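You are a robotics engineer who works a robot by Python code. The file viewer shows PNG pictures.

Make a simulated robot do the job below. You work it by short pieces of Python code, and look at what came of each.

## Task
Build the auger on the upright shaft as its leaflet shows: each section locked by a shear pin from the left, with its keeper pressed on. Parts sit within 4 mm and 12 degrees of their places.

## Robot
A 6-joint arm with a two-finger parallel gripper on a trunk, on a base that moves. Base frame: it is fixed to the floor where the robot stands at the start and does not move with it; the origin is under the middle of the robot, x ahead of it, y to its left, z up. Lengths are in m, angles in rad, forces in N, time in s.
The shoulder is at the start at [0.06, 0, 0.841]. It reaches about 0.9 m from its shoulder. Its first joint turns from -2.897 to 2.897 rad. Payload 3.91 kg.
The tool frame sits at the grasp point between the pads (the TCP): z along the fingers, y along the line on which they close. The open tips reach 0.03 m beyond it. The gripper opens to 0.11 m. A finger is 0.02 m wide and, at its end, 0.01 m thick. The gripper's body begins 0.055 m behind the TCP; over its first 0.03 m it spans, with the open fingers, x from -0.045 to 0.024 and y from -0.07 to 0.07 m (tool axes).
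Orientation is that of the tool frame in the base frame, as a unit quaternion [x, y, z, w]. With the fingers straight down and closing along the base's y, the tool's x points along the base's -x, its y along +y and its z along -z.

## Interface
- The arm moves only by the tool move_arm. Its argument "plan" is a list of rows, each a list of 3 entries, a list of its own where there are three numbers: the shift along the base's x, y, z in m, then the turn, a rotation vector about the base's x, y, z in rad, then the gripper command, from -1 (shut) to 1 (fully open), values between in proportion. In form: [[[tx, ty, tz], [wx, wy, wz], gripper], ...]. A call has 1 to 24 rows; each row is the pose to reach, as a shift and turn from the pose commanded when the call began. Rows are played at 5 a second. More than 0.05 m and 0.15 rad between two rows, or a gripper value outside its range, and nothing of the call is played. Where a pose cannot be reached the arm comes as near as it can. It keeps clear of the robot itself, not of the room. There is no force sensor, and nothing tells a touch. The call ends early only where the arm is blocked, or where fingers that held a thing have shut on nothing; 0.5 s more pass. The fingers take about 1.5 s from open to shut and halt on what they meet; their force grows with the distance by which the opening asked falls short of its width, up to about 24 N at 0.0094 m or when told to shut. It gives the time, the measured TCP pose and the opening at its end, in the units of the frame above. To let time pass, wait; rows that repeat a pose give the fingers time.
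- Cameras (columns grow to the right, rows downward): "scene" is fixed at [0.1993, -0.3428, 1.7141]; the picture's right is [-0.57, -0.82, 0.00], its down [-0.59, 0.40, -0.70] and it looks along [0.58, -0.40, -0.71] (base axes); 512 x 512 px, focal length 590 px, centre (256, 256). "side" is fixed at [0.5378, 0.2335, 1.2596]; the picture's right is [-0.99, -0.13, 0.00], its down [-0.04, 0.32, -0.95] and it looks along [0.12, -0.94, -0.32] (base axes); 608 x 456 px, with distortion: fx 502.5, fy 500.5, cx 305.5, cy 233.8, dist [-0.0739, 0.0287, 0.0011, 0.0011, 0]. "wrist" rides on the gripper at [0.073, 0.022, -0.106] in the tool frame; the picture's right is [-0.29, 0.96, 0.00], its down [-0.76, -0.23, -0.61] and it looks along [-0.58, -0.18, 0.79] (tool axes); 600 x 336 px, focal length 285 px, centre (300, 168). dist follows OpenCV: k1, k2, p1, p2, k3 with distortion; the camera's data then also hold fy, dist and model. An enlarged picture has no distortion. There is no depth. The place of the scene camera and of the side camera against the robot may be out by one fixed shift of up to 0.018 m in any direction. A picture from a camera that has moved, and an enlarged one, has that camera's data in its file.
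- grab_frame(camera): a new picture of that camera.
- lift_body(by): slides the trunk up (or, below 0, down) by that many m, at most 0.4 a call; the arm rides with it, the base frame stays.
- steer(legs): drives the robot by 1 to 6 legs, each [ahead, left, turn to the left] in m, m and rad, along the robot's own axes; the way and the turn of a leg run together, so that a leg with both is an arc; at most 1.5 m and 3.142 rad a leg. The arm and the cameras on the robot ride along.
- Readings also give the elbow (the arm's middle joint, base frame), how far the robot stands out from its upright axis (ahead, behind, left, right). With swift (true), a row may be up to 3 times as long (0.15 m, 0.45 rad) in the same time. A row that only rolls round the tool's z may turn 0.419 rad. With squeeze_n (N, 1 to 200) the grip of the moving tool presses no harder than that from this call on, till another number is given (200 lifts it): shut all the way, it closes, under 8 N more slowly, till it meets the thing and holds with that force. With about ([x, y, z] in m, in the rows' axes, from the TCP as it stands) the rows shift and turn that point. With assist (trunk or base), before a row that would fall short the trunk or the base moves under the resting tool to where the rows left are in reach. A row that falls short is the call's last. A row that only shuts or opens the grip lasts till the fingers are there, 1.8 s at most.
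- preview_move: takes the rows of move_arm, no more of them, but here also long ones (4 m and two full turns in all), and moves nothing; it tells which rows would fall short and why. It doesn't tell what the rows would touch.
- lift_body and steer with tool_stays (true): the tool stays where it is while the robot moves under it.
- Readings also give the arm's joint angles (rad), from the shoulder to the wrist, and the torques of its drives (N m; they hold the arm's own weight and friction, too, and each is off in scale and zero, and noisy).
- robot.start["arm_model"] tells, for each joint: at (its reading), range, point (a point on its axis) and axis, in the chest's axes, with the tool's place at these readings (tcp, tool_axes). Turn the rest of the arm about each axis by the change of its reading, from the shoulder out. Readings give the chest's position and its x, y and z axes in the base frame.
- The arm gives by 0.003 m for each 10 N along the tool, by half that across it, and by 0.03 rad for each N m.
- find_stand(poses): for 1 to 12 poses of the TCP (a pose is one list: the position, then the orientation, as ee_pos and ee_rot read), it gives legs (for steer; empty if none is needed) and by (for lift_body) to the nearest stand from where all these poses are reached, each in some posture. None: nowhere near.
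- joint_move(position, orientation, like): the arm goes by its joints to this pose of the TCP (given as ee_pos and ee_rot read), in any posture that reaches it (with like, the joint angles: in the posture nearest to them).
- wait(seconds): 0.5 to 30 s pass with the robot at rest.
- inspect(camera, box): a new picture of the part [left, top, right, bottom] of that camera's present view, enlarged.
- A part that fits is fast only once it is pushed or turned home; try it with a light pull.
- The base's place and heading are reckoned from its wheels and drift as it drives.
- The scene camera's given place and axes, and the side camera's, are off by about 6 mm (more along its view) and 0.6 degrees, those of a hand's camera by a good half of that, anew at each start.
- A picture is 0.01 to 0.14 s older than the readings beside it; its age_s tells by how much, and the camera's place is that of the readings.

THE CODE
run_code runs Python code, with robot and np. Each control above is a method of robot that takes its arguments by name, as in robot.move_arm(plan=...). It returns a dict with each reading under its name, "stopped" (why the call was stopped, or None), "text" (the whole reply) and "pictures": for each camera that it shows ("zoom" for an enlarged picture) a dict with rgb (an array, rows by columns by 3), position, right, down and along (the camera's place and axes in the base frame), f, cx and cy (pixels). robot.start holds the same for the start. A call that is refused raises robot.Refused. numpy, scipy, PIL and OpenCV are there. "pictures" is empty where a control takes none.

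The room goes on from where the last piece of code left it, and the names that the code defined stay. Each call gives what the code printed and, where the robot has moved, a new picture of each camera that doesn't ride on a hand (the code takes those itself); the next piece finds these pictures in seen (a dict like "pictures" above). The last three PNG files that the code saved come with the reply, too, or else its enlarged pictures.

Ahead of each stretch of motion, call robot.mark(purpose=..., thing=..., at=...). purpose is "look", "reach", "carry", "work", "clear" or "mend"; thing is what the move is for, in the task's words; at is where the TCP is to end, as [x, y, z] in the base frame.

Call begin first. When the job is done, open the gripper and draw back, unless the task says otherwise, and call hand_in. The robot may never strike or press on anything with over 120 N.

Request:
begin()

```text
The code runs in /workdir/runs/start0.
t: 0.0
ee_pos: [0.3171, -0.3475, 0.9221]
ee_rot: [0.0, 1.0, 0.0, 0.0]
width: 0.1101
joint angles: [0.937, 0.361, 0.0, 1.309, 0.0, 1.471, -0.937]
joint torques: [-0.07, -11.37, -0.7, -9.77, -0.06, -0.08, 0.25]
elbow: [0.1205, -0.0797, 1.1926]
trunk travel left (down, up): [-0.281, 0.309]
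robot x, y, heading: [0.0017, -0.002, 0.006]
stands out: [0.37, 0.296, 0.296, 0.418]
chest position: [0.0, 0.0002, 0.8403]
chest axes: [[1.0, 0.0, -0.0002], [0.0, 1.0, 0.0003], [0.0002, -0.0003, 1.0]]
at 0 s; pictures: scene, side
```

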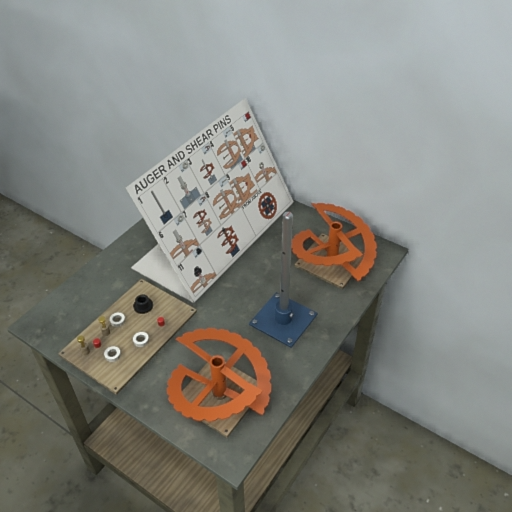

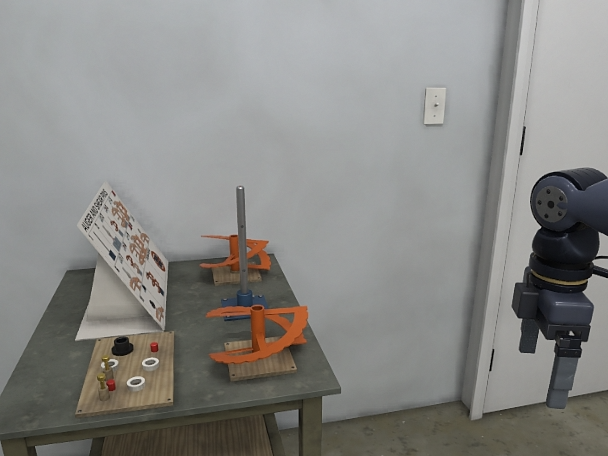

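```python
import numpy as np, json
from PIL import Image
print({k:(v if k not in('pictures',) else None) for k,v in robot.start.items()})
r=robot.inspect(camera='scene',box=[120,95,305,305])
z=r['pictures']['zoom']; print({k:(v if k!='rgb' else v.shape) for k,v in z.items()})
print(r['text'])
```

```text
{'stopped': None, 'text': 't: 0.0\nee_pos: [0.3171, -0.3475, 0.9221]\nee_rot: [0.0, 1.0, 0.0, 0.0]\nwidth: 0.1101\njoint angles: [0.937, 0.361, 0.0, 1.309, 0.0, 1.471, -0.937]\njoint torques: [-0.07, -11.37, -0.7, -9.77, -0.06, -0.08, 0.25]\nelbow: [0.1205, -0.0797, 1.1926]\ntrunk travel left (down, up): [-0.281, 0.309]\nrobot x, y, heading: [0.0017, -0.002, 0.006]\nstands out: [0.37, 0.296, 0.296, 0.418]\nchest position: [0.0, 0.0002, 0.8403]\nchest axes: [[1.0, 0.0, -0.0002], [0.0, 1.0, 0.0003], [0.0002, -0.0003, 1.0]]', 't': 0.0, 'ee_pos': [0.3171, -0.3475, 0.9221], 'ee_rot': [0.0, 1.0, 0.0, 0.0], 'width': 0.1101, 'joint angles': [0.937, 0.361, 0.0, 1.309, 0.0, 1.471, -0.937], 'joint torques': [-0.07, -11.37, -0.7, -9.77, -0.06, -0.08, 0.25], 'elbow': [0.1205, -0.0797, 1.1926], 'trunk travel left (down, up)': [-0.281, 0.309], 'robot x, y, heading': [0.0017, -0.002, 0.006], 'stands out': [0.37, 0.296, 0.296, 0.418], 'chest position': [0.0, 0.0002, 0.8403], 'chest axes': [[1.0, 0.0, -0.0002], [0.0, 1.0, 0.0003], [0.0002, -0.0003, 1.0]], 'pictures': None, 'arm_model': {'at': [0.93672, 0.36128, 0.0, 1.3083, -0.00017, 1.47201, -0.93654], 'range': [[-2.86234, 2.86234], [-1.46608, 2.05949], [0.0, 0.0], [0.03491, 2.6529], [-2.86234, 2.86234], [-2.00713, 2.00713], [-3.00197, 3.00197]], 'point': [[0.0598, 0.0002, -0.1655], [0.0598, 0.0002, 0.0002], [0.0827, -0.0308, 0.1023], [0.1193, -0.0807, 0.3513], [0.181, -0.1645, 0.3109], [0.3157, -0.3477, 0.2884], [0.3157, -0.3477, 0.2184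]], 'axis': [[0.0002, -0.0003, -1.0], [0.8056, 0.5925, 0.0], [0.0, 0.0, 0.0], [0.8056, 0.5925, 0.0], [0.5896, -0.8017, -0.0983], [0.8056, 0.5925, -0.0001], [0.0002, -0.0004, -1.0]], 'slides': [False, False, False, False, False, False, False], 'tcp': [0.3157, -0.3478, 0.0834], 'tool_axes': [[-1.0, 0.0001, -0.0002], [0.0001, 1.0, -0.0004], [0.0002, -0.0004, -1.0]]}}
{'position': array([ 0.1993, -0.3428,  1.7141]), 'right': array([-0.5663, -0.8242,  0.    ]), 'down': array([-0.5868,  0.4032, -0.7022]), 'along': array([ 0.5788, -0.3977, -0.712 ]), 'f': 1438.5, 'cx': 362.1, 'cy': 392.5, 'age_s': 0.067, 'rgb': (512, 512, 3)}
2.44 times; it has an f, cx and cy of its own
at 0 s; pictures: 002_zoom.png
```

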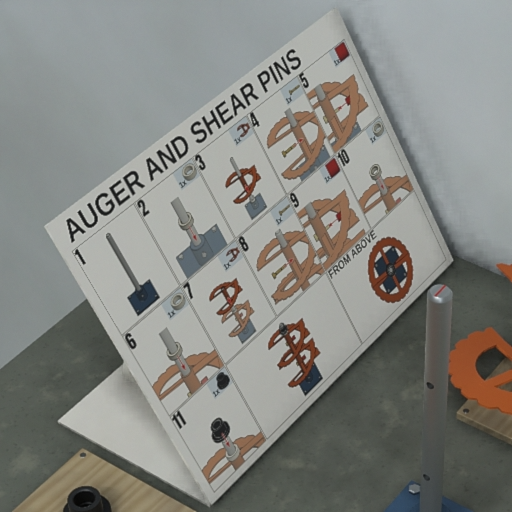

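```python
import cv2
def cam_R(c): return np.array([c['right'],c['down'],c['along']],float)
def proj(c,P):
    P=np.atleast_2d(np.asarray(P,float)); q=(P-np.asarray(c['position']))@cam_R(c).T
    x=q[:,0]/q[:,2]; y=q[:,1]/q[:,2]
    if c.get('dist') is not None:
        k1,k2,p1,p2,k3=c['dist']; r2=x*x+y*y; rad=1+k1*r2+k2*r2**2+k3*r2**3
        x,y=x*rad+2*p1*x*y+p2*(r2+2*x*x), y*rad+p1*(r2+2*y*y)+2*p2*x*y
    return np.stack([c['f']*x+c['cx'],c.get('fy',c['f'])*y+c['cy']],1)
def ray(c,u,v):
    if c.get('dist') is not None:
        K=np.array([[c['f'],0,c['cx']],[0,c.get('fy',c['f']),c['cy']],[0,0,1]])
        x,y=cv2.undistortPoints(np.array([[[u,v]]],float),K,np.array(c['dist'],float))[0,0]
    else: x=(u-c['cx'])/c['f']; y=(v-c['cy'])/c.get('fy',c['f'])
    d=np.array([x,y,1.])@cam_R(c); return np.asarray(c['position'],float), d/np.linalg.norm(d)
def onz(c,u,v,z):
    o,d=ray(c,u,v); return o+d*(z-o[2])/d[2]
def tri(*obs):
    A=np.zeros((3,3));b=np.zeros(3);rs=[]
    for c,u,v in obs:
        o,d=ray(c,u,v);M=np.eye(3)-np.outer(d,d);A+=M;b+=M@o;rs.append((o,M))
    p=np.linalg.solve(A,b); return p,[float(np.linalg.norm(M@(p-o))) for o,M in rs]
def zoom(cam,box):
    return robot.inspect(camera=cam,box=[int(b) for b in box])['pictures']['zoom']
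S=robot.start['pictures']['scene']; D=robot.start['pictures']['side']
print({k:v for k,v in D.items() if k!='rgb'})
def mosaic(cam,box,step=80,size=85,sc=6):
    c0=robot.start['pictures'][cam]
    x0,y0,x1,y1=box
    V=dict(position=c0['position'],right=c0['right'],down=c0['down'],along=c0['along'],f=c0['f']*sc,cx=(c0['cx']-x0)*sc,cy=(c0['cy']-y0)*sc)
    W,H=(x1-x0)*sc,(y1-y0)*sc
    acc=np.zeros((H,W,3));wt=np.zeros((H,W,1))
    for y in range(y0,y1,step):
        for x in range(x0,x1,step):
            z=zoom(cam,[x,y,x+size,y+size]); s=V['f']/z['f']
            M=np.array([[s,0,V['cx']-s*z['cx']],[0,s,V['cy']-s*z['cy']]])
            acc+=cv2.warpAffine(z['rgb'].astype(np.float32),M,(W,H)); wt[...,0]+=cv2.warpAffine(np.ones(z['rgb'].shape[:2],np.float32),M,(W,H))
    V['rgb']=np.clip(acc/np.maximum(wt,1e-6),0,255).astype(np.uint8); return V
L=mosaic('scene',[120,90,305,310],step=70)
# leaflet corners from the zoom
src=np.array([[46,224],[336,8],[454,259],[209,506]],float)
src=(src-[z['cx'],z['cy']])/z['f']*L['f']+[L['cx'],L['cy']]
H=cv2.getPerspectiveTransform(src.astype(np.float32),np.float32([[0,0],[1600,0],[1600,1300],[0,1300]]))
flat=cv2.warpPerspective(L['rgb'],H,(1600,1300),flags=cv2.INTER_CUBIC)
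Image.fromarray(flat).save('flat.png')
```

```text
{'position': array([0.5378, 0.2335, 1.2596]), 'right': array([-0.9918, -0.128 ,  0.    ]), 'down': array([-0.0411,  0.3181, -0.9472]), 'along': array([ 0.1212, -0.9394, -0.3208]), 'f': 502.5, 'cx': 305.5, 'cy': 233.8, 'fy': 500.5, 'dist': array([-0.0739,  0.0287,  0.0011,  0.0011,  0.    ]), 'model': 'radial', 'age_s': 0.084}
at 0 s; pictures: flat.png
```

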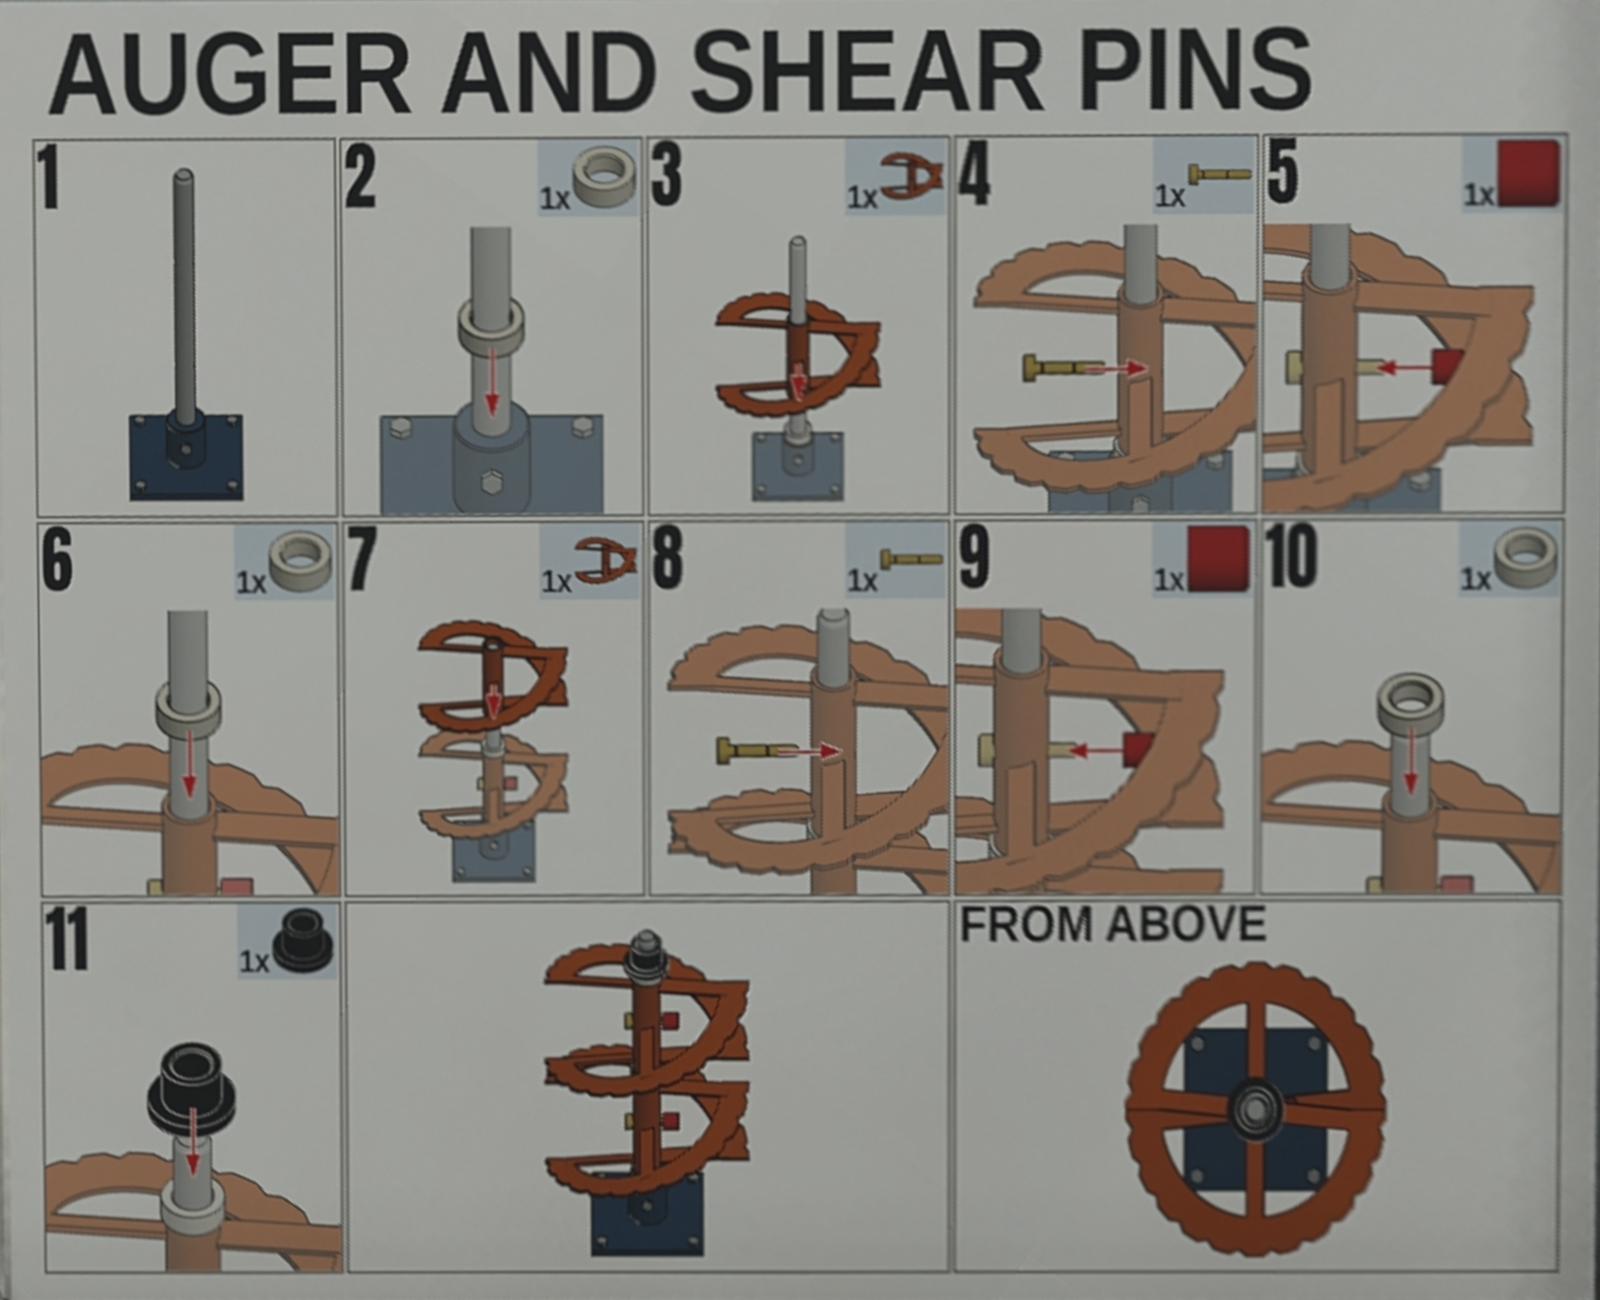

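```python
A1=mosaic('scene',[50,270,205,400],step=75)
A2=mosaic('scene',[240,190,390,350],step=75)
A3=mosaic('scene',[155,315,285,445],step=65)
for n,a in (('a1',A1),('a2',A2),('a3',A3)): Image.fromarray(a['rgb']).save(n+'.png')
```

```text
at 0 s; pictures: a1.png, a2.png, a3.png
```

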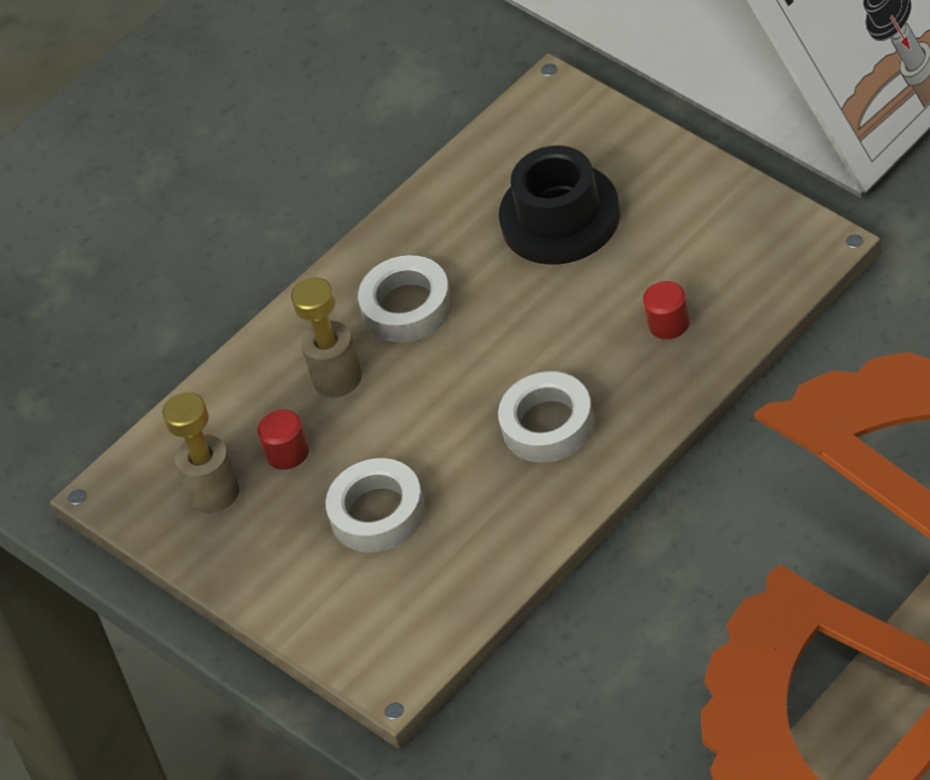

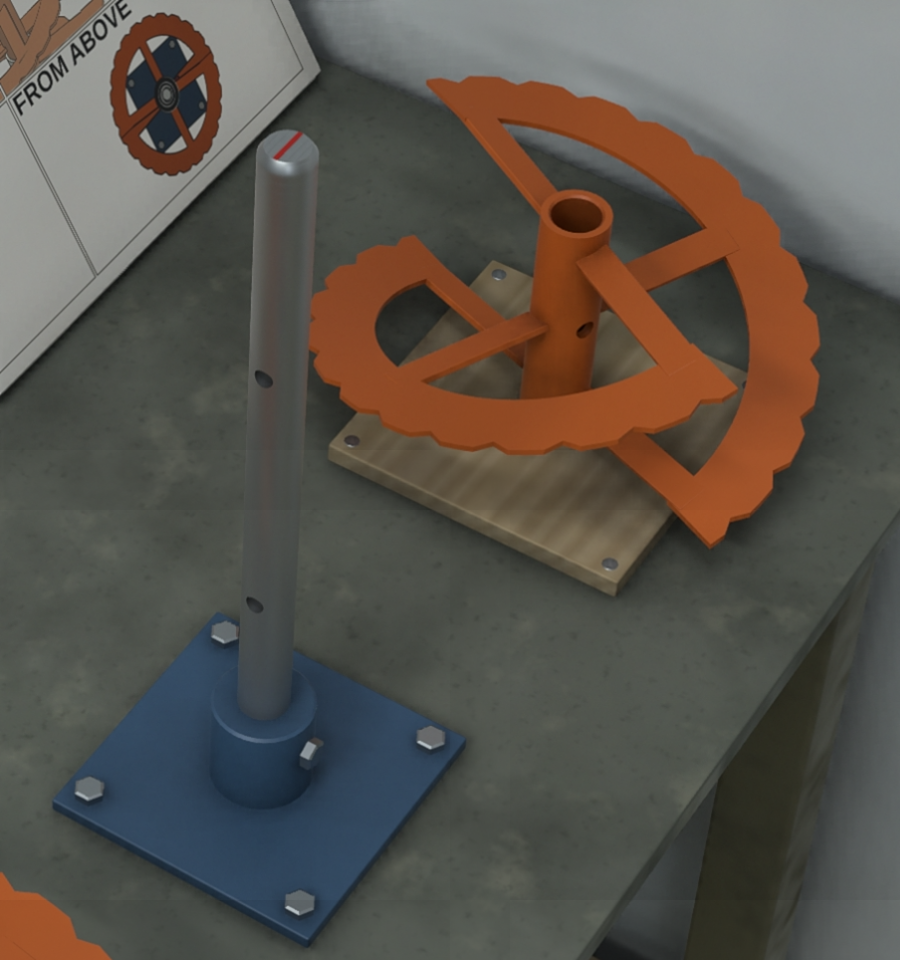

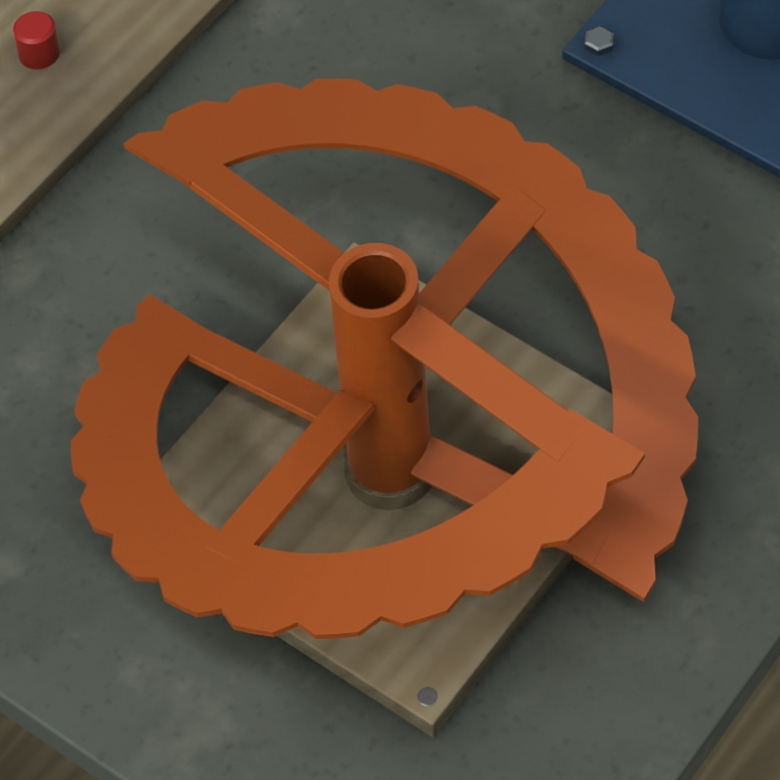

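```python
B1=mosaic('side',[70,320,185,420],step=55,size=76)
B2=mosaic('side',[185,175,290,325],step=55,size=76)
B3=mosaic('side',[195,285,320,390],step=55,size=76)
for n,a in (('b1',B1),('b2',B2),('b3',B3)): Image.fromarray(a['rgb']).save(n+'.png')
z=zoom('side',[70,320,146,396]);print({k:(v if k!='rgb' else v.shape) for k,v in z.items()})
```

```text
{'position': array([0.5378, 0.2335, 1.2596]), 'right': array([-0.9918, -0.128 ,  0.    ]), 'down': array([-0.0411,  0.3181, -0.9472]), 'along': array([ 0.1212, -0.9394, -0.3208]), 'f': 2888.9, 'cx': 1459.8, 'cy': -501.9, 'age_s': 0.084, 'rgb': (454, 608, 3)}
at 0 s; pictures: b1.png, b2.png, b3.png
```

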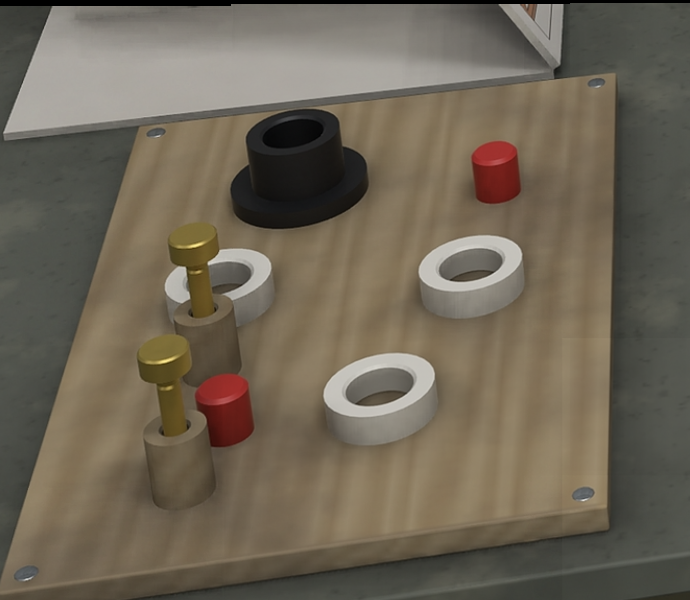

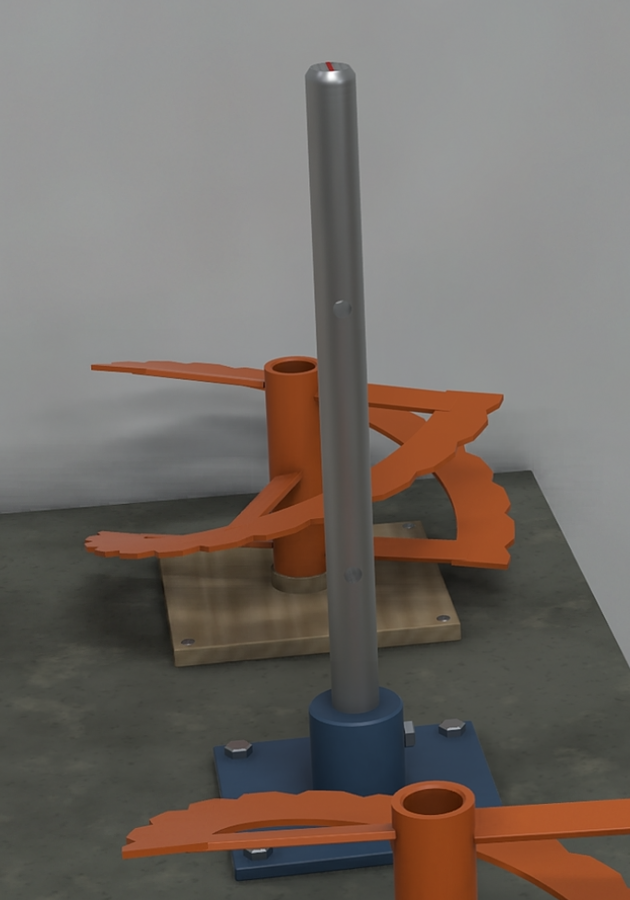

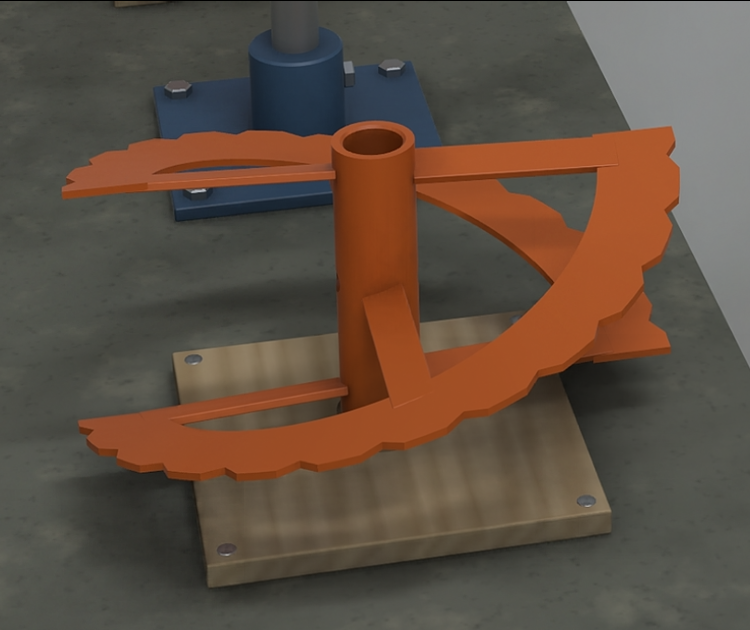

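```python
np.set_printoptions(precision=4,suppress=True,linewidth=150)
obs={
'ts1':[(A1,549,70),(B1,156,132)],'ts2':[(A1,854,241),(B1,596,83)],'ts3':[(A1,394,711),(B1,583,494)],'ts4':[(A1,77,497),(B1,26,573)],
'pinA':[(A1,312,294),(B1,193,236)],'pinB':[(A1,184,409),(B1,164,349)],
'keepA':[(A1,664,298),(B1,495,153)],'keepB':[(A1,280,427),(B1,222,388)],
'ringA':[(A1,403,290),(B1,219,275)],'ringB':[(A1,545,408),(B1,470,262)],'ringC':[(A1,374,497),(B1,380,383)],
'bush':[(A1,552,176),(B1,293,131)],
'shaft':[(A2,288,146),(B2,330,67)],'holeU':[(A2,263,379),(B2,342,309)],'holeL':[(A2,254,605),(B2,352,575)],
'pb1':[(A2,224,630),(B2,238,746)],'pb2':[(A2,430,735),(B2,452,725)],'pb4':[(A2,89,787),(B2,257,850)],
'secF':[(A2,577,212),(B2,291,365)],'secN':[(A3,374,279),(B3,373,139)],
'fs1':[(A2,352,441),(B2,188,642)],'fs2':[(A2,609,564),(B2,443,619)],'ns':[(A3,427,696),(B3,586,501)],
'Ntip1':[(A3,124,145),(B3,63,192)],'Ntip2':[(A3,644,456),(B3,672,127)],'Ntip3':[(A3,151,295),(B3,79,421)],'Ntip4':[(A3,646,597),(B3,669,347)],
'Ftip1':[(A2,427,80),(B2,91,365)],'Ftip2':[(A2,737,388),(B2,503,395)],'Ftip4':[(A2,712,544),(B2,509,564)],
}
P0={}
for k,o in obs.items():
    p,e=tri(*o);P0[k]=p;print(k,p,np.round(e,4))
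```

```text
ts1 [ 1.1039 -0.6439  0.6978] [0.0023 0.0023]
ts2 [ 0.9628 -0.6979  0.6975] [0.003 0.003]
ts3 [ 0.8769 -0.4725  0.696 ] [0.0028 0.0028]
ts4 [ 1.0188 -0.4187  0.6957] [0.0021 0.0021]
pinA [ 1.0137 -0.5144  0.7451] [0.0023 0.0023]
pinB [ 0.9924 -0.4583  0.7451] [0.0024 0.0024]
keepA [ 0.9676 -0.6233  0.7125] [0.0027 0.0027]
keepB [ 0.9941 -0.4868  0.7115] [0.0022 0.0022]
ringA [ 1.0287 -0.5489  0.7074] [0.0023 0.0023]
ringB [ 0.9522 -0.5674  0.7068] [0.0026 0.0026]
ringC [ 0.9519 -0.5019  0.7066] [0.0024 0.0024]
bush [ 1.0346 -0.614   0.7214] [0.0026 0.0026]
shaft [ 0.8299 -0.849   0.9997] [0.004 0.004]
holeU [ 0.8271 -0.8413  0.9063] [0.0038 0.0038]
holeL [ 0.8279 -0.8426  0.7949] [0.0037 0.0037]
pb1 [ 0.8898 -0.8779  0.6991] [0.004 0.004]
pb2 [ 0.8056 -0.9104  0.6987] [0.0044 0.0044]
pb4 [ 0.8585 -0.7947  0.6964] [0.004 0.004]
secF [ 0.9088 -1.053   0.8078] [0.0037 0.0037]
secN [ 0.7489 -0.6363  0.8061] [0.0037 0.0037]
fs1 [ 0.9416 -0.9781  0.699 ] [0.0036 0.0036]
fs2 [ 0.8333 -1.0195  0.6986] [0.0041 0.0041]
ns [ 0.6743 -0.6031  0.6967] [0.0038 0.0038]
Ntip1 [ 0.8421 -0.6001  0.7992] [0.0032 0.0032]
Ntip2 [ 0.6547 -0.6711  0.7991] [0.0039 0.0039]
Ntip3 [ 0.8427 -0.6013  0.7139] [0.0032 0.0032]
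Ntip4 [ 0.656  -0.6734  0.7135] [0.0038 0.0038]
Ftip1 [ 1.0072 -1.059   0.8014] [0.0036 0.0036]
Ftip2 [ 0.8079 -1.045   0.8008] [0.0044 0.0044]
Ftip4 [ 0.8074 -1.0462  0.7165] [0.0044 0.0044]
at 0 s; pictures: none, as the robot has not moved
```

```python
G=mosaic('side',[500,160,608,420],step=55,size=76) if False else None
z=zoom('side',[470,250,608,420]); Image.fromarray(z['rgb']).resize((1216,908)).save('g1.png'); G1=z
w=robot.grab_frame(camera='wrist')['pictures']['wrist']; Image.fromarray(w['rgb']).resize((1200,672)).save('w.png'); print({k:v for k,v in w.items() if k!='rgb'})
Image.fromarray(S['rgb']).resize((1024,1024)).save('s.png')
for n,(u,v) in dict(FL=(236,487),FR=(409,250),BL=(8,330)).items(): print(n,onz(S,u,v,0.685))
for (u,v) in [(365,393),(511,474),(0,193),(100,247)]: print('wall',onz(S,u,v,0))
for (u,v) in [(325,422),(460,402),(483,415),(607,392)]: print('wall side',onz(D,u,v,0))
print(proj(G1,[0.3171,-0.3475,0.9221])*2)
```

```text
{'position': array([ 0.2431, -0.3249,  1.0291]), 'right': array([ 0.2905,  0.9569, -0.0002]), 'down': array([ 0.7594, -0.2304,  0.6085]), 'along': array([ 0.5822, -0.1768, -0.7935]), 'f': 285.0, 'cx': 300.0, 'cy': 168.0, 'age_s': 0.043}
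FL [ 0.5833 -0.5638  0.685 ]
FR [ 0.8387 -1.2415  0.685 ]
BL [ 1.1553 -0.3437  0.685 ]
wall [ 0.8612 -1.2367  0.    ]
wall [ 0.4061 -1.4102  0.    ]
wall [ 2.5865 -0.5665  0.    ]
wall [ 2.0019 -0.7972  0.    ]
wall side [ 0.6617 -1.292   0.    ]
wall side [ 0.1431 -1.4725  0.    ]
wall side [ 0.0678 -1.4015  0.    ]
wall side [-0.4715 -1.602   0.    ]
[[726.0676 511.1808]]
at 0 s; pictures: g1.png, w.png, s.png
```

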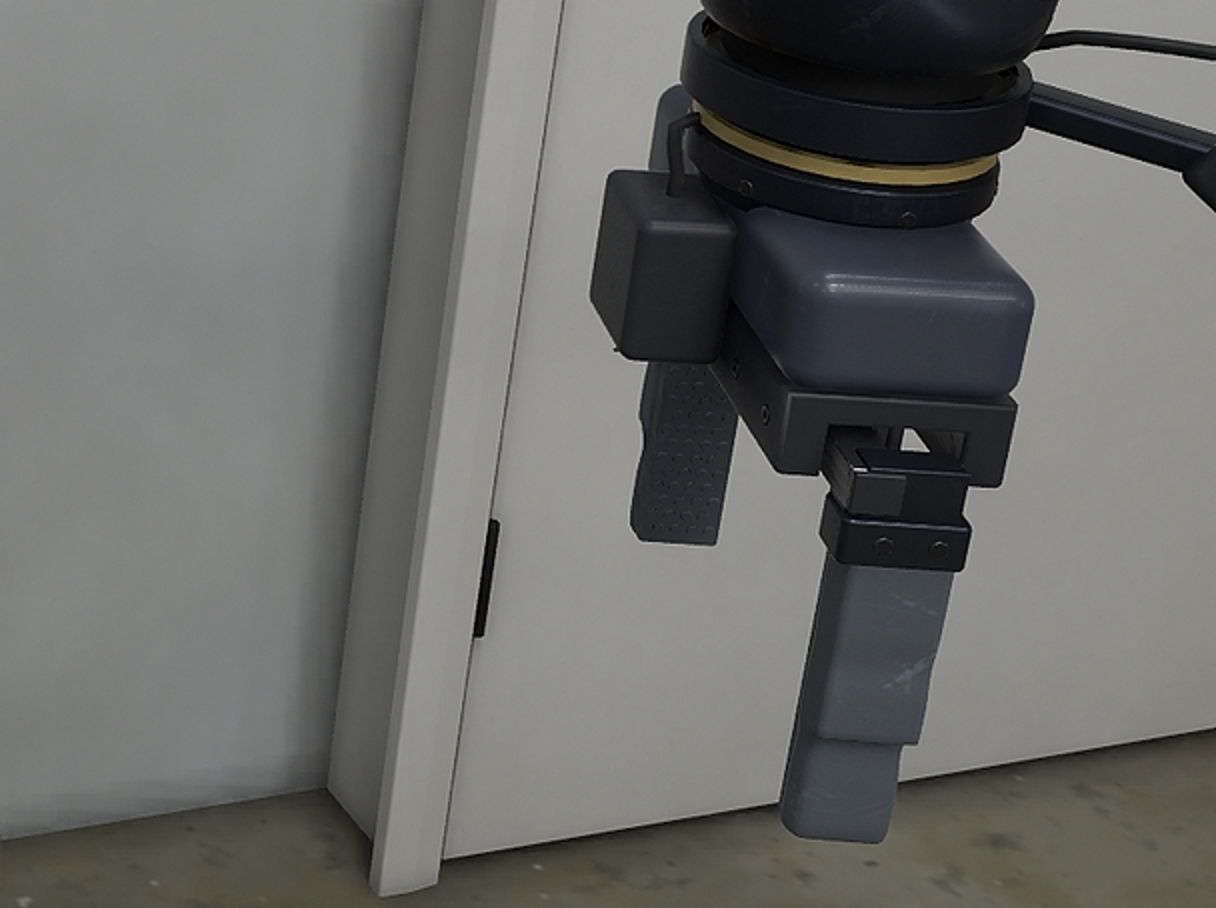

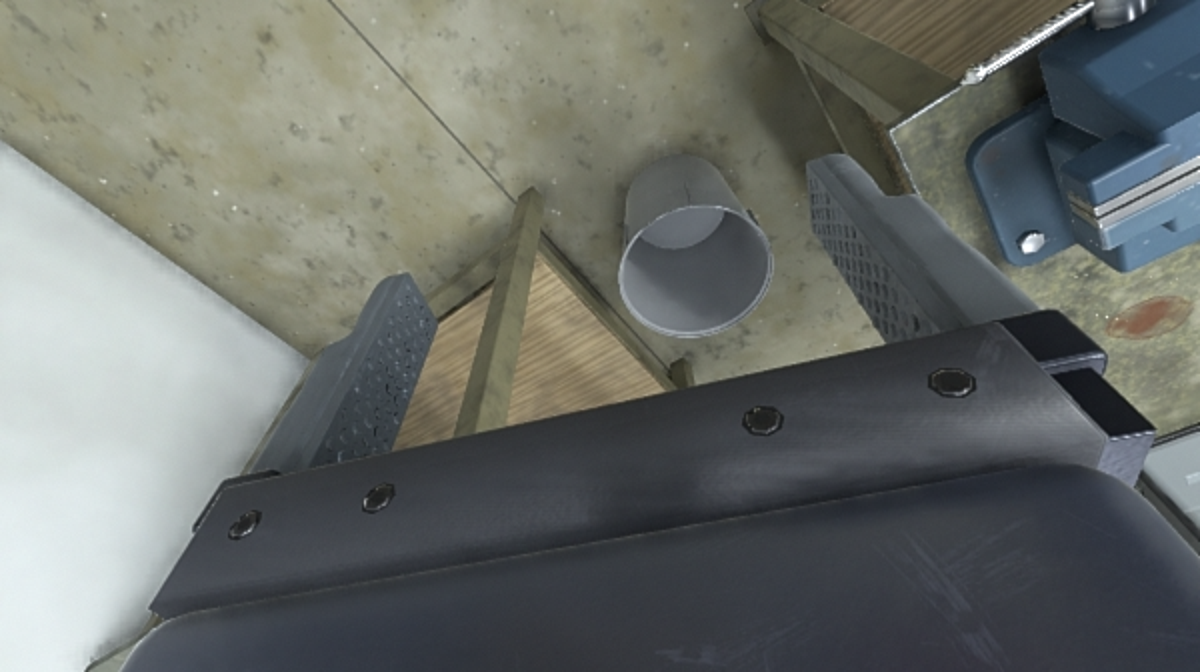

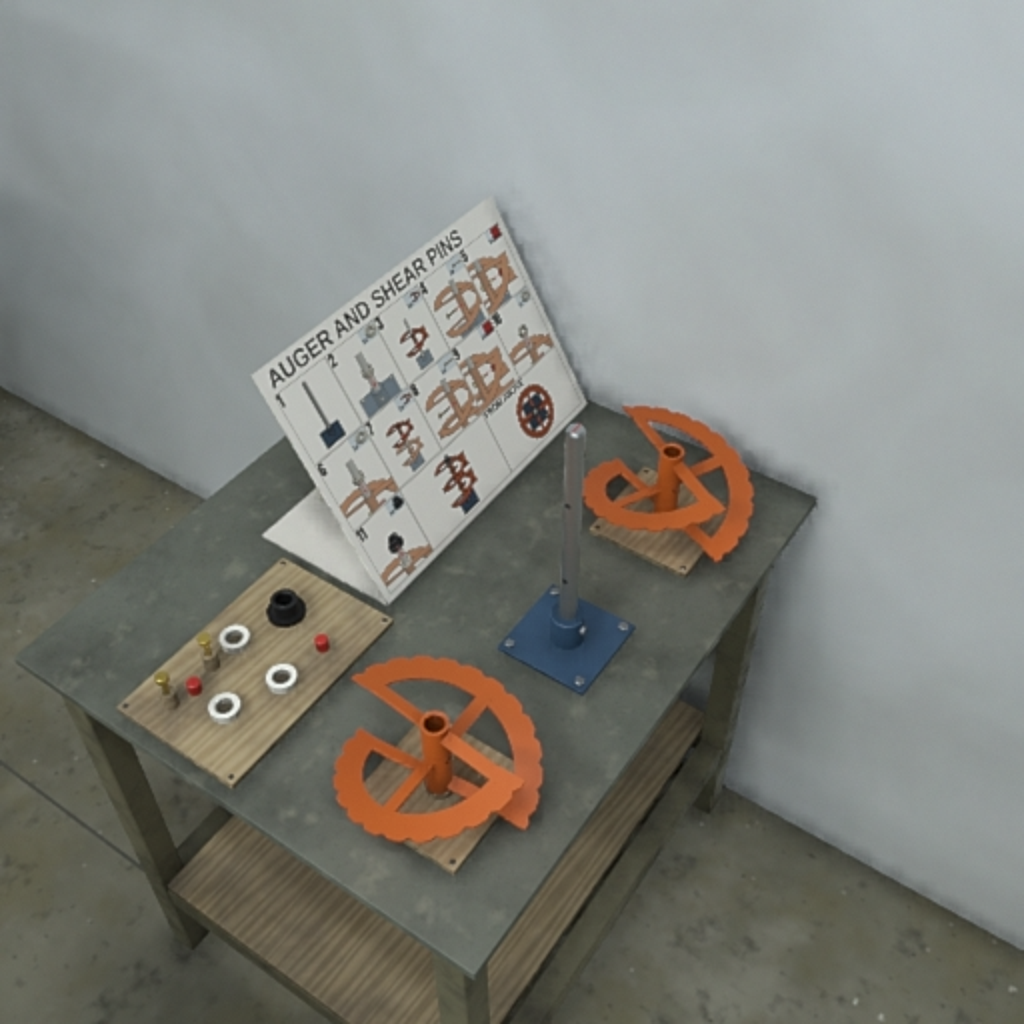

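```python
from scipy.spatial.transform import Rotation as Rot, Slerp
from scipy.optimize import least_squares
th=np.radians(21.0); U=np.array([np.cos(th),np.sin(th),0]); V=np.array([-np.sin(th),np.cos(th),0]); Z=np.array([0,0,1.])
O=np.array([0.831,-0.851,0])
def T(p): p=np.asarray(p)-O; return np.stack([p@U,p@V,p[...,2]],-1)
def B(u,v,z): return O+u*U+v*V+z*Z
W0=w
for n,(u,v,zz) in dict(foot=(765,42,0),foot2=(745,8,0),top=(890,130,0.72),top2=(890,130,0.8),bucket=(680,205,0),tleg=(528,190,0),wall=(0,142,0),wall2=(305,360,0),edge=(915,195,0.72)).items():
    p=onz(w,u/2,v/2,zz); print(n,p,T(p))
for k,p in P0.items(): print(k,T(p))
for (u,v) in [(388,606),(587,402)]: print('leaflet foot',T(onz(S,u/2,v/2,0.688)))
print('leaflet top',T(tri((S,126,188),(D,77,225))[0]),T(tri((S,246,98.5),(D,106,181))[0]))
AM=robot.start['arm_model']; q0=np.array(AM['at']); PT=np.array(AM['point']); AX=np.array(AM['axis']); RG=np.array(AM['range'])
def fk(q):
    R=np.eye(3);t=np.zeros(3);pts=[]
    for i in range(7):
        pts.append(R@PT[i]+t)
        if i==2: continue
        Ri=Rot.from_rotvec(AX[i]/np.linalg.norm(AX[i])*(q[i]-q0[i])).as_matrix()
        t=t+R@(PT[i]-Ri@PT[i]); R=R@Ri
    return R@np.array(AM['tcp'])+t, R@np.array(AM['tool_axes']).T, np.array(pts)
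p,R,pts=fk(np.zeros(7));print(p,R,pts)
```

```text
foot [ 0.4983 -0.1214  0.    ] [-0.0491  0.8004  0.    ]
foot2 [ 0.4403 -0.1457  0.    ] [-0.112   0.7985  0.    ]
top [ 0.382  -0.2049  0.72  ] [-0.1876  0.764   0.72  ]
top2 [ 0.3461 -0.236   0.8   ] [-0.2323  0.7479  0.8   ]
bucket [ 0.7375 -0.3134  0.    ] [0.1054 0.5354 0.    ]
tleg [ 0.6236 -0.5836  0.    ] [-0.0978  0.324   0.    ]
wall [ 0.2616 -1.4623  0.    ] [-0.7507 -0.3666  0.    ]
wall2 [ 0.8648 -1.2387  0.    ] [-0.1074 -0.374   0.    ]
edge [ 0.4248 -0.191   0.72  ] [-0.1427  0.7617  0.72  ]
ts1 [0.329  0.0955 0.6978]
ts2 [0.1779 0.0957 0.6975]
ts3 [0.1785 0.3369 0.696 ]
ts4 [0.3303 0.3363 0.6957]
pinA [0.2912 0.2487 0.7451]
pinB [0.2914 0.3087 0.7451]
keepA [0.2091 0.1636 0.7125]
keepB [0.2828 0.2816 0.7115]
ringA [0.2928 0.2112 0.7074]
ringB [0.2148 0.2213 0.7068]
ringC [0.238  0.2826 0.7066]
bush [0.2751 0.1483 0.7214]
shaft [-0.0004  0.0022  0.9997]
holeU [-0.0002  0.0105  0.9063]
holeL [0.0001 0.009  0.7949]
pb1 [ 0.0453 -0.0462  0.6991]
pb2 [-0.045  -0.0464  0.6987]
pb4 [0.0458 0.0427 0.6964]
secF [ 0.0002 -0.2164  0.8078]
secN [0.0003 0.2299 0.8061]
fs1 [ 0.0577 -0.1583  0.699 ]
fs2 [-0.0583 -0.1582  0.6986]
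ns [-0.0575  0.2876  0.6967]
Ntip1 [0.1003 0.2302 0.7992]
Ntip2 [-0.1001  0.2311  0.7991]
Ntip3 [0.1004 0.2289 0.7139]
Ntip4 [-0.0998  0.2285  0.7135]
Ftip1 [ 0.0899 -0.2574  0.8014]
Ftip2 [-0.091  -0.1728  0.8008]
Ftip4 [-0.092  -0.1738  0.7165]
leaflet foot [0.1967 0.0696 0.688 ]
leaflet foot [ 0.2003 -0.3616  0.688 ]
leaflet top [0.3421 0.0751 0.9553] [ 0.3393 -0.3452  0.9558]
[0.0597 0.0005 0.9052] [[ 1.     -0.0001 -0.0003]
 [ 0.0001  1.      0.0003]
 [ 0.0003 -0.0003  1.    ]] [[ 0.0598  0.0002 -0.1655]
 [ 0.0598  0.0002  0.0002]
 [ 0.0598  0.0004  0.1093]
 [ 0.0297  0.0003  0.3641]
 [ 0.0597  0.0004  0.4717]
 [ 0.0597  0.0005  0.7002]
 [ 0.0597  0.0005  0.7702]]
at 0 s; pictures: none, as the robot has not moved
```

```python
def Rz(a): return Rot.from_rotvec([0,0,a]).as_matrix()
def Ry(a): return Rot.from_rotvec([0,a,0]).as_matrix()
def Rx(a): return Rot.from_rotvec([a,0,0]).as_matrix()
d2r=np.pi/180
L1=np.hypot(.03,.364);a1=np.arctan2(-.03,.364);L2=np.hypot(.03,.336);a2=np.arctan2(.03,.336);L3=.205
def wrap(a): return (a+np.pi)%(2*np.pi)-np.pi
def ik(p,R,flip=False):
    # chest frame; elbow up
    w=p-R[:,2]*L3-np.array([.06,0,0]); az=np.arctan2(w[1],w[0]); r=np.hypot(w[0],w[1]); d=np.hypot(r,w[2])
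    c=(d*d-L1*L1-L2*L2)/(2*L1*L2)
    if abs(c)>1: return None
    e=np.arccos(c); b=np.arctan2(r,w[2])-np.arctan2(L2*np.sin(e),L1+L2*np.cos(e))
    q2=b-a1; q4=e+a1-a2
    M=(Rz(az)@Ry(q2+q4)).T@R
    q5,q6,q7=Rot.from_matrix(M).as_euler('ZYZ')
    if flip: q5,q6,q7=wrap(q5+np.pi),-q6,wrap(q7+np.pi)
    return np.array([-az,q2,0,q4,q5,q6,q7])
print(ik(np.array(AM['tcp']),np.array(AM['tool_axes']).T))
Rd=np.diag([-1.,1,-1])
def ori(az,tilt,roll=0):
    # fingers lean toward azimuth az by tilt from straight down; roll 0: camera below/behind, 180: camera above
    return Rz(az*d2r)@Ry(-tilt*d2r)@Rd@Rz(roll*d2r)
def test(stand,poses):
    for n,(g,R) in poses.items():
        p=np.array(g)-R[:,2]*0.025
        Rb=Rz(stand[3]*d2r)
        q=ik(Rb.T@(p-np.array(stand[:3])),Rb.T@R)
        print(f'{n:10s}',None if q is None else np.round(q/d2r))
poses=dict(ringA=([.293,.211,.70],ori(10,50,180)),ringB=([.215,.221,.70],ori(10,50,180)),ringtop=([0,0,1.03],ori(0,50,180)),ringlow=([0,0,.74],ori(0,50,180)),
 ringtop2=([0,0,1.03],ori(-45,50,180)),
 secN=([0,.228,.79],ori(0,50,180)),secF=([0,-.216,.79],ori(-25,50,180)),sectop=([0,0,1.11],ori(-90,50,180)),seclow=([0,0,.83],ori(-90,50,180)),
 pinA0=([.291,.249,.74],ori(0,0,180)),pinB0=([.291,.309,.74],ori(0,0,180)),pinB30=([.291,.309,.74],ori(10,30,180)),keepB0=([.283,.282,.70],ori(0,0,180)),
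 pinL=([0,.02,.795],ori(-90,90,180)),pinL45=([0,.02,.795],ori(-45,90,90)),keepL=([0,-.025,.795],ori(90,90,180)),keepLpre=([0,-.07,.795],ori(90,90,180)),keepU=([0,-.025,.906],ori(90,90,180)),keepU30=([0,-.025,.906],ori(60,90,270)))
for st in ([-.45,.12,1.0,0],[-.45,.05,1.1,0]):
    print(st);test(st,poses)
```

```text
[ 0.9368  0.36    0.      1.3091 -0.0001  1.472  -0.9367]
[-0.45, 0.12, 1.0, 0]
ringA      [ -7.  73.   0.  71. 170.  14.   8.]
ringB      [ -9.  68.   0.  88. 179.  26.   1.]
ringtop    [ 29.  -1.   0. 119.  56.  27. 107.]
ringlow    [ 29.  57.   0. 125. 152.  52.  -2.]
ringtop2   [ -1.   2.   0. 116. -61.  39. -92.]
secN       [ -27.   46.    0.  129. -151.   46.   -3.]
secF       [ 49.  49.   0. 110. 144.  31.  16.]
sectop     [ -8.  16.   0.  86. -49.  88. -75.]
seclow     [ -8.  45.   0. 102. -60.  61. -38.]
pinA0      [ -11.   88.    0.    8.    0.   83. -169.]
pinB0      None
pinB30     [ -17.   70.    0.   54.   -7.   26. -168.]
keepB0     [ -14.   93.    0.    6.    0.   81. -166.]
pinL       [-18.  75.   0.  89. -72.  95. -16.]
pinL45     [ -15.   77.    0.  118. -119.   97.  -78.]
keepL      [ 44.  82.   0.  59.  53. 115.  30.]
keepLpre   [ 47.  86.   0.  50.  52. 121.  33.]
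keepU      [ 44.  68.   0.  67.  56. 119.  36.]
keepU30    [ 51.  59.   0.  91.  71. 101. 118.]
[-0.45, 0.05, 1.1, 0]
ringA      [ -14.   88.    0.   58. -168.   16.   -9.]
ringB      [ -18.   83.    0.   75. -167.   29.   -6.]
ringtop    [ 13.  11.   0. 132. 139.  16.  31.]
ringlow    [ 13.  79.   0. 119. 169.  68.  -4.]
ringtop2   [-16.  18.   0. 122. -80.  43. -55.]
secN       [ -40.   67.    0.  116. -141.   52.    2.]
secF       [ 40.  66.   0. 112. 165.  49.   1.]
sectop     [-18.  25.   0.  93. -47.  85. -58.]
seclow     [-18.  62.   0.  95. -57.  60. -25.]
pinA0      None
pinB0      None
pinB30     [ -23.   85.    0.   40.  -15.   26. -155.]
keepB0     None
pinL       [-27.  91.   0.  71. -64.  98. -16.]
pinL45     [ -30.   92.    0.  100. -104.   93.  -78.]
keepL      [ 38.  94.   0.  59.  55. 107.  23.]
keepLpre   [ 42.  96.   0.  51.  53. 111.  26.]
keepU      [ 38.  77.   0.  72.  56. 108.  25.]
keepU30    [ 45.  72.   0.  94.  75.  94. 103.]
at 0 s; pictures: none, as the robot has not moved
```

```python
def ori_ax(side,alpha,psi,cam=1):
    # table axes. side +1: hand on the left, part axis toward -v. hand leans back toward the front (psi 0) or top (psi 90)
    a=np.array([0,-side,0.]); m=np.array([-np.cos(psi*d2r),0,np.sin(psi*d2r)])
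    z=a*np.cos(alpha*d2r)-m*np.sin(alpha*d2r); x=cam*(a*np.sin(alpha*d2r)+m*np.cos(alpha*d2r))
    return np.stack([x,np.cross(z,x),z],1)
def ikn(p,R):
    q=ik(p,R)
    if q is not None and abs(q[4])>np.pi/2+.3: q=ik(p,R,True)
    return q
def test(stand,poses):
    for n,(g,R) in poses.items():
        p=np.array(g)-R[:,2]*0.025
        Rb=Rz(stand[3]*d2r)
        q=ikn(Rb.T@(p-np.array(stand[:3])),Rb.T@R)
        print(f'{n:10s}',None if q is None else np.round(q/d2r))
poses=dict(ringA=([.293,.211,.70],ori(13,45)),ringB=([.215,.221,.70],ori(45,45)),ringtop=([0,0,1.03],ori(-7,45)),ringlow=([0,0,.74],ori(-7,45)),
 secN=([0,.228,.79],ori(0,45)),secF=([0,-.216,.79],ori(-25,45)),sectop=([0,0,1.11],ori(-90,45)),seclow=([0,0,.83],ori(-90,45)),
 pinB=([.291,.309,.74],ori(20,45)),keepA=([.209,.164,.70],ori(10,8)),keepB=([.283,.282,.70],ori(19,8)),
 pinL=([0,.02,.795],ori_ax(1,45,35)),pinU=([0,.02,.906],ori_ax(1,45,35)),keepL=([0,-.025,.795],ori_ax(-1,8,80)),keepLpre=([0,-.11,.795],ori_ax(-1,8,80)),keepU=([0,-.025,.906],ori_ax(-1,8,80)),keepUpre=([0,-.11,.906],ori_ax(-1,8,80)))
for st in ([-.45,.05,.95,0],[-.45,.05,1.05,0],[-.45,.02,1.05,0]):
    print(st);test(st,poses)
```

```text
[-0.45, 0.05, 0.95, 0]
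ringA      [-13.  67.   0.  68. -82.   0.  82.]
ringB      [  -7.   62.    0.   79.   90.   26. -119.]
ringtop    [  8.  -9.   0. 113.   1.  31.  -1.]
ringlow    [  8.  42.   0. 131.  -1. -38.   0.]
secN       [-38.  33.   0. 122.  64. -29. -32.]
secF       [ 39.  35.   0. 118. -31. -19.  20.]
sectop     [-16.  16.   0.  75. -44. 101. 102.]
seclow     [-16.  37.   0.  99. -47.  68. 135.]
pinB       [-21.  65.   0.  62.  -6.   8.   6.]
keepA      [-11.  64.   0.  59.  -0.  49.   1.]
keepB      [-19.  83.   0.  19.  -0.  70.   0.]
pinL       [-27.  46.   0. 121. -96.  64.  50.]
pinU       [-27.  25.   0. 121. -85.  64.  26.]
keepL      [ 38.  67.   0.  78.  54. 103.  18.]
keepLpre   [ 45.  72.   0.  65.  50. 112.  22.]
keepU      [ 38.  53.   0.  82.  57. 109.  27.]
keepUpre   [ 45.  59.   0.  68.  54. 118.  30.]
[-0.45, 0.05, 1.05, 0]
ringA      [-13.  80.   0.  62.   2.  -6.  -2.]
ringB      [  -7.   76.    0.   73.  104.   27. -135.]
ringtop    [  8.   1.   0. 125.   2.   9.  -3.]
ringlow    [  8.  66.   0. 125.  -0. -55.  -0.]
secN       [-38.  54.   0. 119.  43. -39.  -7.]
secF       [ 39.  54.   0. 115. -18. -34.   5.]
sectop     [-16.  20.   0.  88. -43.  88. 114.]
seclow     [-16.  52.   0.  99. -53.  59. 146.]
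pinB       [-21.  77.   0.  58. -67.   1.  68.]
keepA      [-11.  75.   0.  56.  -0.  41.   1.]
keepB      [-19.  95.   0.  11.  -0.  66.   0.]
pinL       [ -27.   66.    0.  114. -102.   66.   64.]
pinU       [-27.  44.   0. 121. -95.  64.  48.]
keepL      [38. 81.  0. 70. 53. 99. 13.]
keepLpre   [ 45.  86.   0.  56.  49. 109.  18.]
keepU      [ 38.  65.   0.  79.  55. 103.  18.]
keepUpre   [ 45.  71.   0.  65.  51. 112.  23.]
[-0.45, 0.02, 1.05, 0]
ringA      [-16.  81.   0.  60.  26.  -6. -23.]
ringB      [ -10.   76.    0.   72.  107.   25. -135.]
ringtop    [  0.   1.   0. 125. -28.  10.  33.]
ringlow    [  0.  66.   0. 125.   6. -55.   2.]
secN       [-42.  54.   0. 116.  51. -38. -12.]
secF       [ 35.  54.   0. 118. -11. -37.   2.]
sectop     [-20.  21.   0.  86. -42.  91. 116.]
seclow     [-20.  52.   0.  97. -49.  61. 147.]
pinB       [-24.  78.   0.  54. -48.   4.  51.]
keepA      [-14.  76.   0.  54.  -1.  42.   4.]
keepB      [-21. 101.   0.  -2.  -0.  73.   2.]
pinL       [-32.  66.   0. 112. -96.  66.  61.]
pinU       [-32.  45.   0. 118. -89.  65.  45.]
keepL      [35. 80.  0. 74. 56. 97. 11.]
keepLpre   [ 43.  84.   0.  62.  50. 105.  16.]
keepU      [ 35.  64.   0.  83.  57. 101.  17.]
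keepUpre   [ 43.  69.   0.  71.  52. 109.  21.]
at 0 s; pictures: none, as the robot has not moved
```

```python
last=robot.start
def show(r):
    global last; last=r
    print('t',r['t'],'stopped',r['stopped'],'pos',r['ee_pos'],'rot',r['ee_rot'],'w',r['width'],'\n q',np.round(np.array(r['joint angles'])/d2r,1),'tq',r['joint torques'],'chest',r['chest position'],'base',r['robot x, y, heading'])
def leg_to(xy,hd,cur):
    dth=hd-cur[2]; d=Rz(-(cur[2]+dth/2))[:2,:2]@(np.array(xy[:2])-np.array(cur[:2]))/np.sinc(dth/2/np.pi)
    return [float(d[0]),float(d[1]),float(dth)]
leg=leg_to(B(-.47,.48,0),th,[0,0,0]);print(leg)
robot.mark(purpose='reach',thing='first spacer ring',at=B(-.153,.13,.922).tolist())
r=robot.steer(legs=[leg]);show(r);print(r['text'])
```

```text
[0.11303115001302988, -0.6052581437458586, 0.3665191429188092]
t 3.5 stopped None pos [0.6325, -0.7957, 0.9238] rot [-0.175, 0.985, 0.0, 0.0] w 0.1101 
 q [ 53.6  20.7   0.   75.    0.   84.4 -53.6] tq [-0.01, -11.74, -0.62, -9.36, -0.07, -0.22, 0.25] chest [0.2164, -0.5788, 0.8397] base [0.2169, -0.5788, 0.348]
t: 3.5
ee_pos: [0.6325, -0.7957, 0.9238]
ee_rot: [-0.175, 0.985, 0.0, 0.0]
width: 0.1101
joint angles: [0.935, 0.361, 0.0, 1.309, 0.0, 1.473, -0.935]
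joint torques: [-0.01, -11.74, -0.62, -9.36, -0.07, -0.22, 0.25]
elbow: [0.3558, -0.6129, 1.1909]
trunk travel left (down, up): [-0.281, 0.309]
robot x, y, heading: [0.2169, -0.5788, 0.348]
stands out: [0.37, 0.296, 0.296, 0.418]
chest position: [0.2164, -0.5788, 0.8397]
chest axes: [[0.9391, 0.3435, -0.0002], [-0.3435, 0.9391, 0.0001], [0.0002, -0.0001, 1.0]]
at 4 s; pictures: scene, side
```

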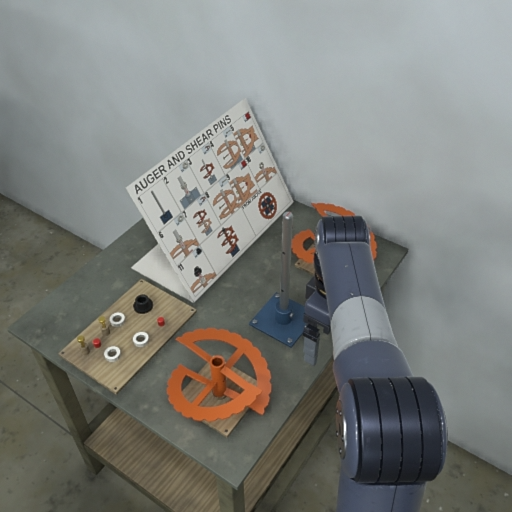

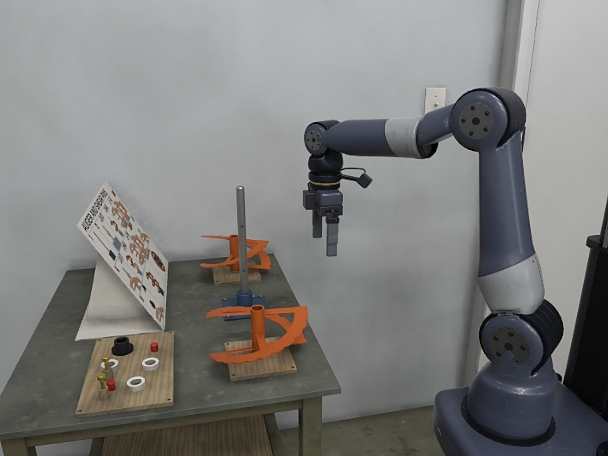

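```python
def pose(r=None):
    r=r or last
    return np.array(r['ee_pos']),Rot.from_quat(r['ee_rot']).as_matrix()
def save(c,n,s=1):
    im=Image.fromarray(c['rgb']); 
    if s!=1: im=im.resize((int(im.width*s),int(im.height*s)),Image.BICUBIC)
    im.save(n+'.png')
r1=last
C1=mosaic('side',[290,115,385,265],step=55,size=76);save(C1,'c1')
C2=mosaic('scene',[280,260,360,380],step=60);save(C2,'c2')
rr=robot.grab_frame(camera='wrist');W1=rr['pictures']['wrist'];save(W1,'w',2);print({k:v for k,v in W1.items() if k!='rgb'},rr.keys())
p,R=pose();print(T(p),T(last['chest position']))
for sy in(1,-1):
  for sx in (1,-1):
    X=p+R@[.01*sx,.055*sy,.03];print(sx,sy,proj(C1,X),proj(C2,X),proj(W1,X)*2)
```

```text
{'position': array([ 0.5575, -0.7995,  1.029 ]), 'right': array([-0.0566,  0.9984, -0.0008]), 'down': array([0.7937, 0.0455, 0.6066]), 'along': array([ 0.6057,  0.0337, -0.795 ]), 'f': 285.0, 'cx': 300.0, 'cy': 168.0, 'age_s': 0.049} dict_keys(['stopped', 'text', 'taken', 'pictures'])
[-0.1655  0.1228  0.9238] [-0.4762  0.4744  0.8397]
1 1 [[265.0576 804.0853]] [[232.9599 609.5045]] [[804.671 159.376]]
-1 1 [[209.357  808.5576]] [[171.3841 574.7503]] [[810.9726 231.2895]]
1 -1 [[185.8881 705.6907]] [[426.3652 354.294 ]] [[397.1079 273.425 ]]
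-1 -1 [[134.8425 709.4052]] [[366.9858 323.5987]] [[430.7382 329.1817]]
at 4 s; pictures: c1.png, c2.png, w.png
```

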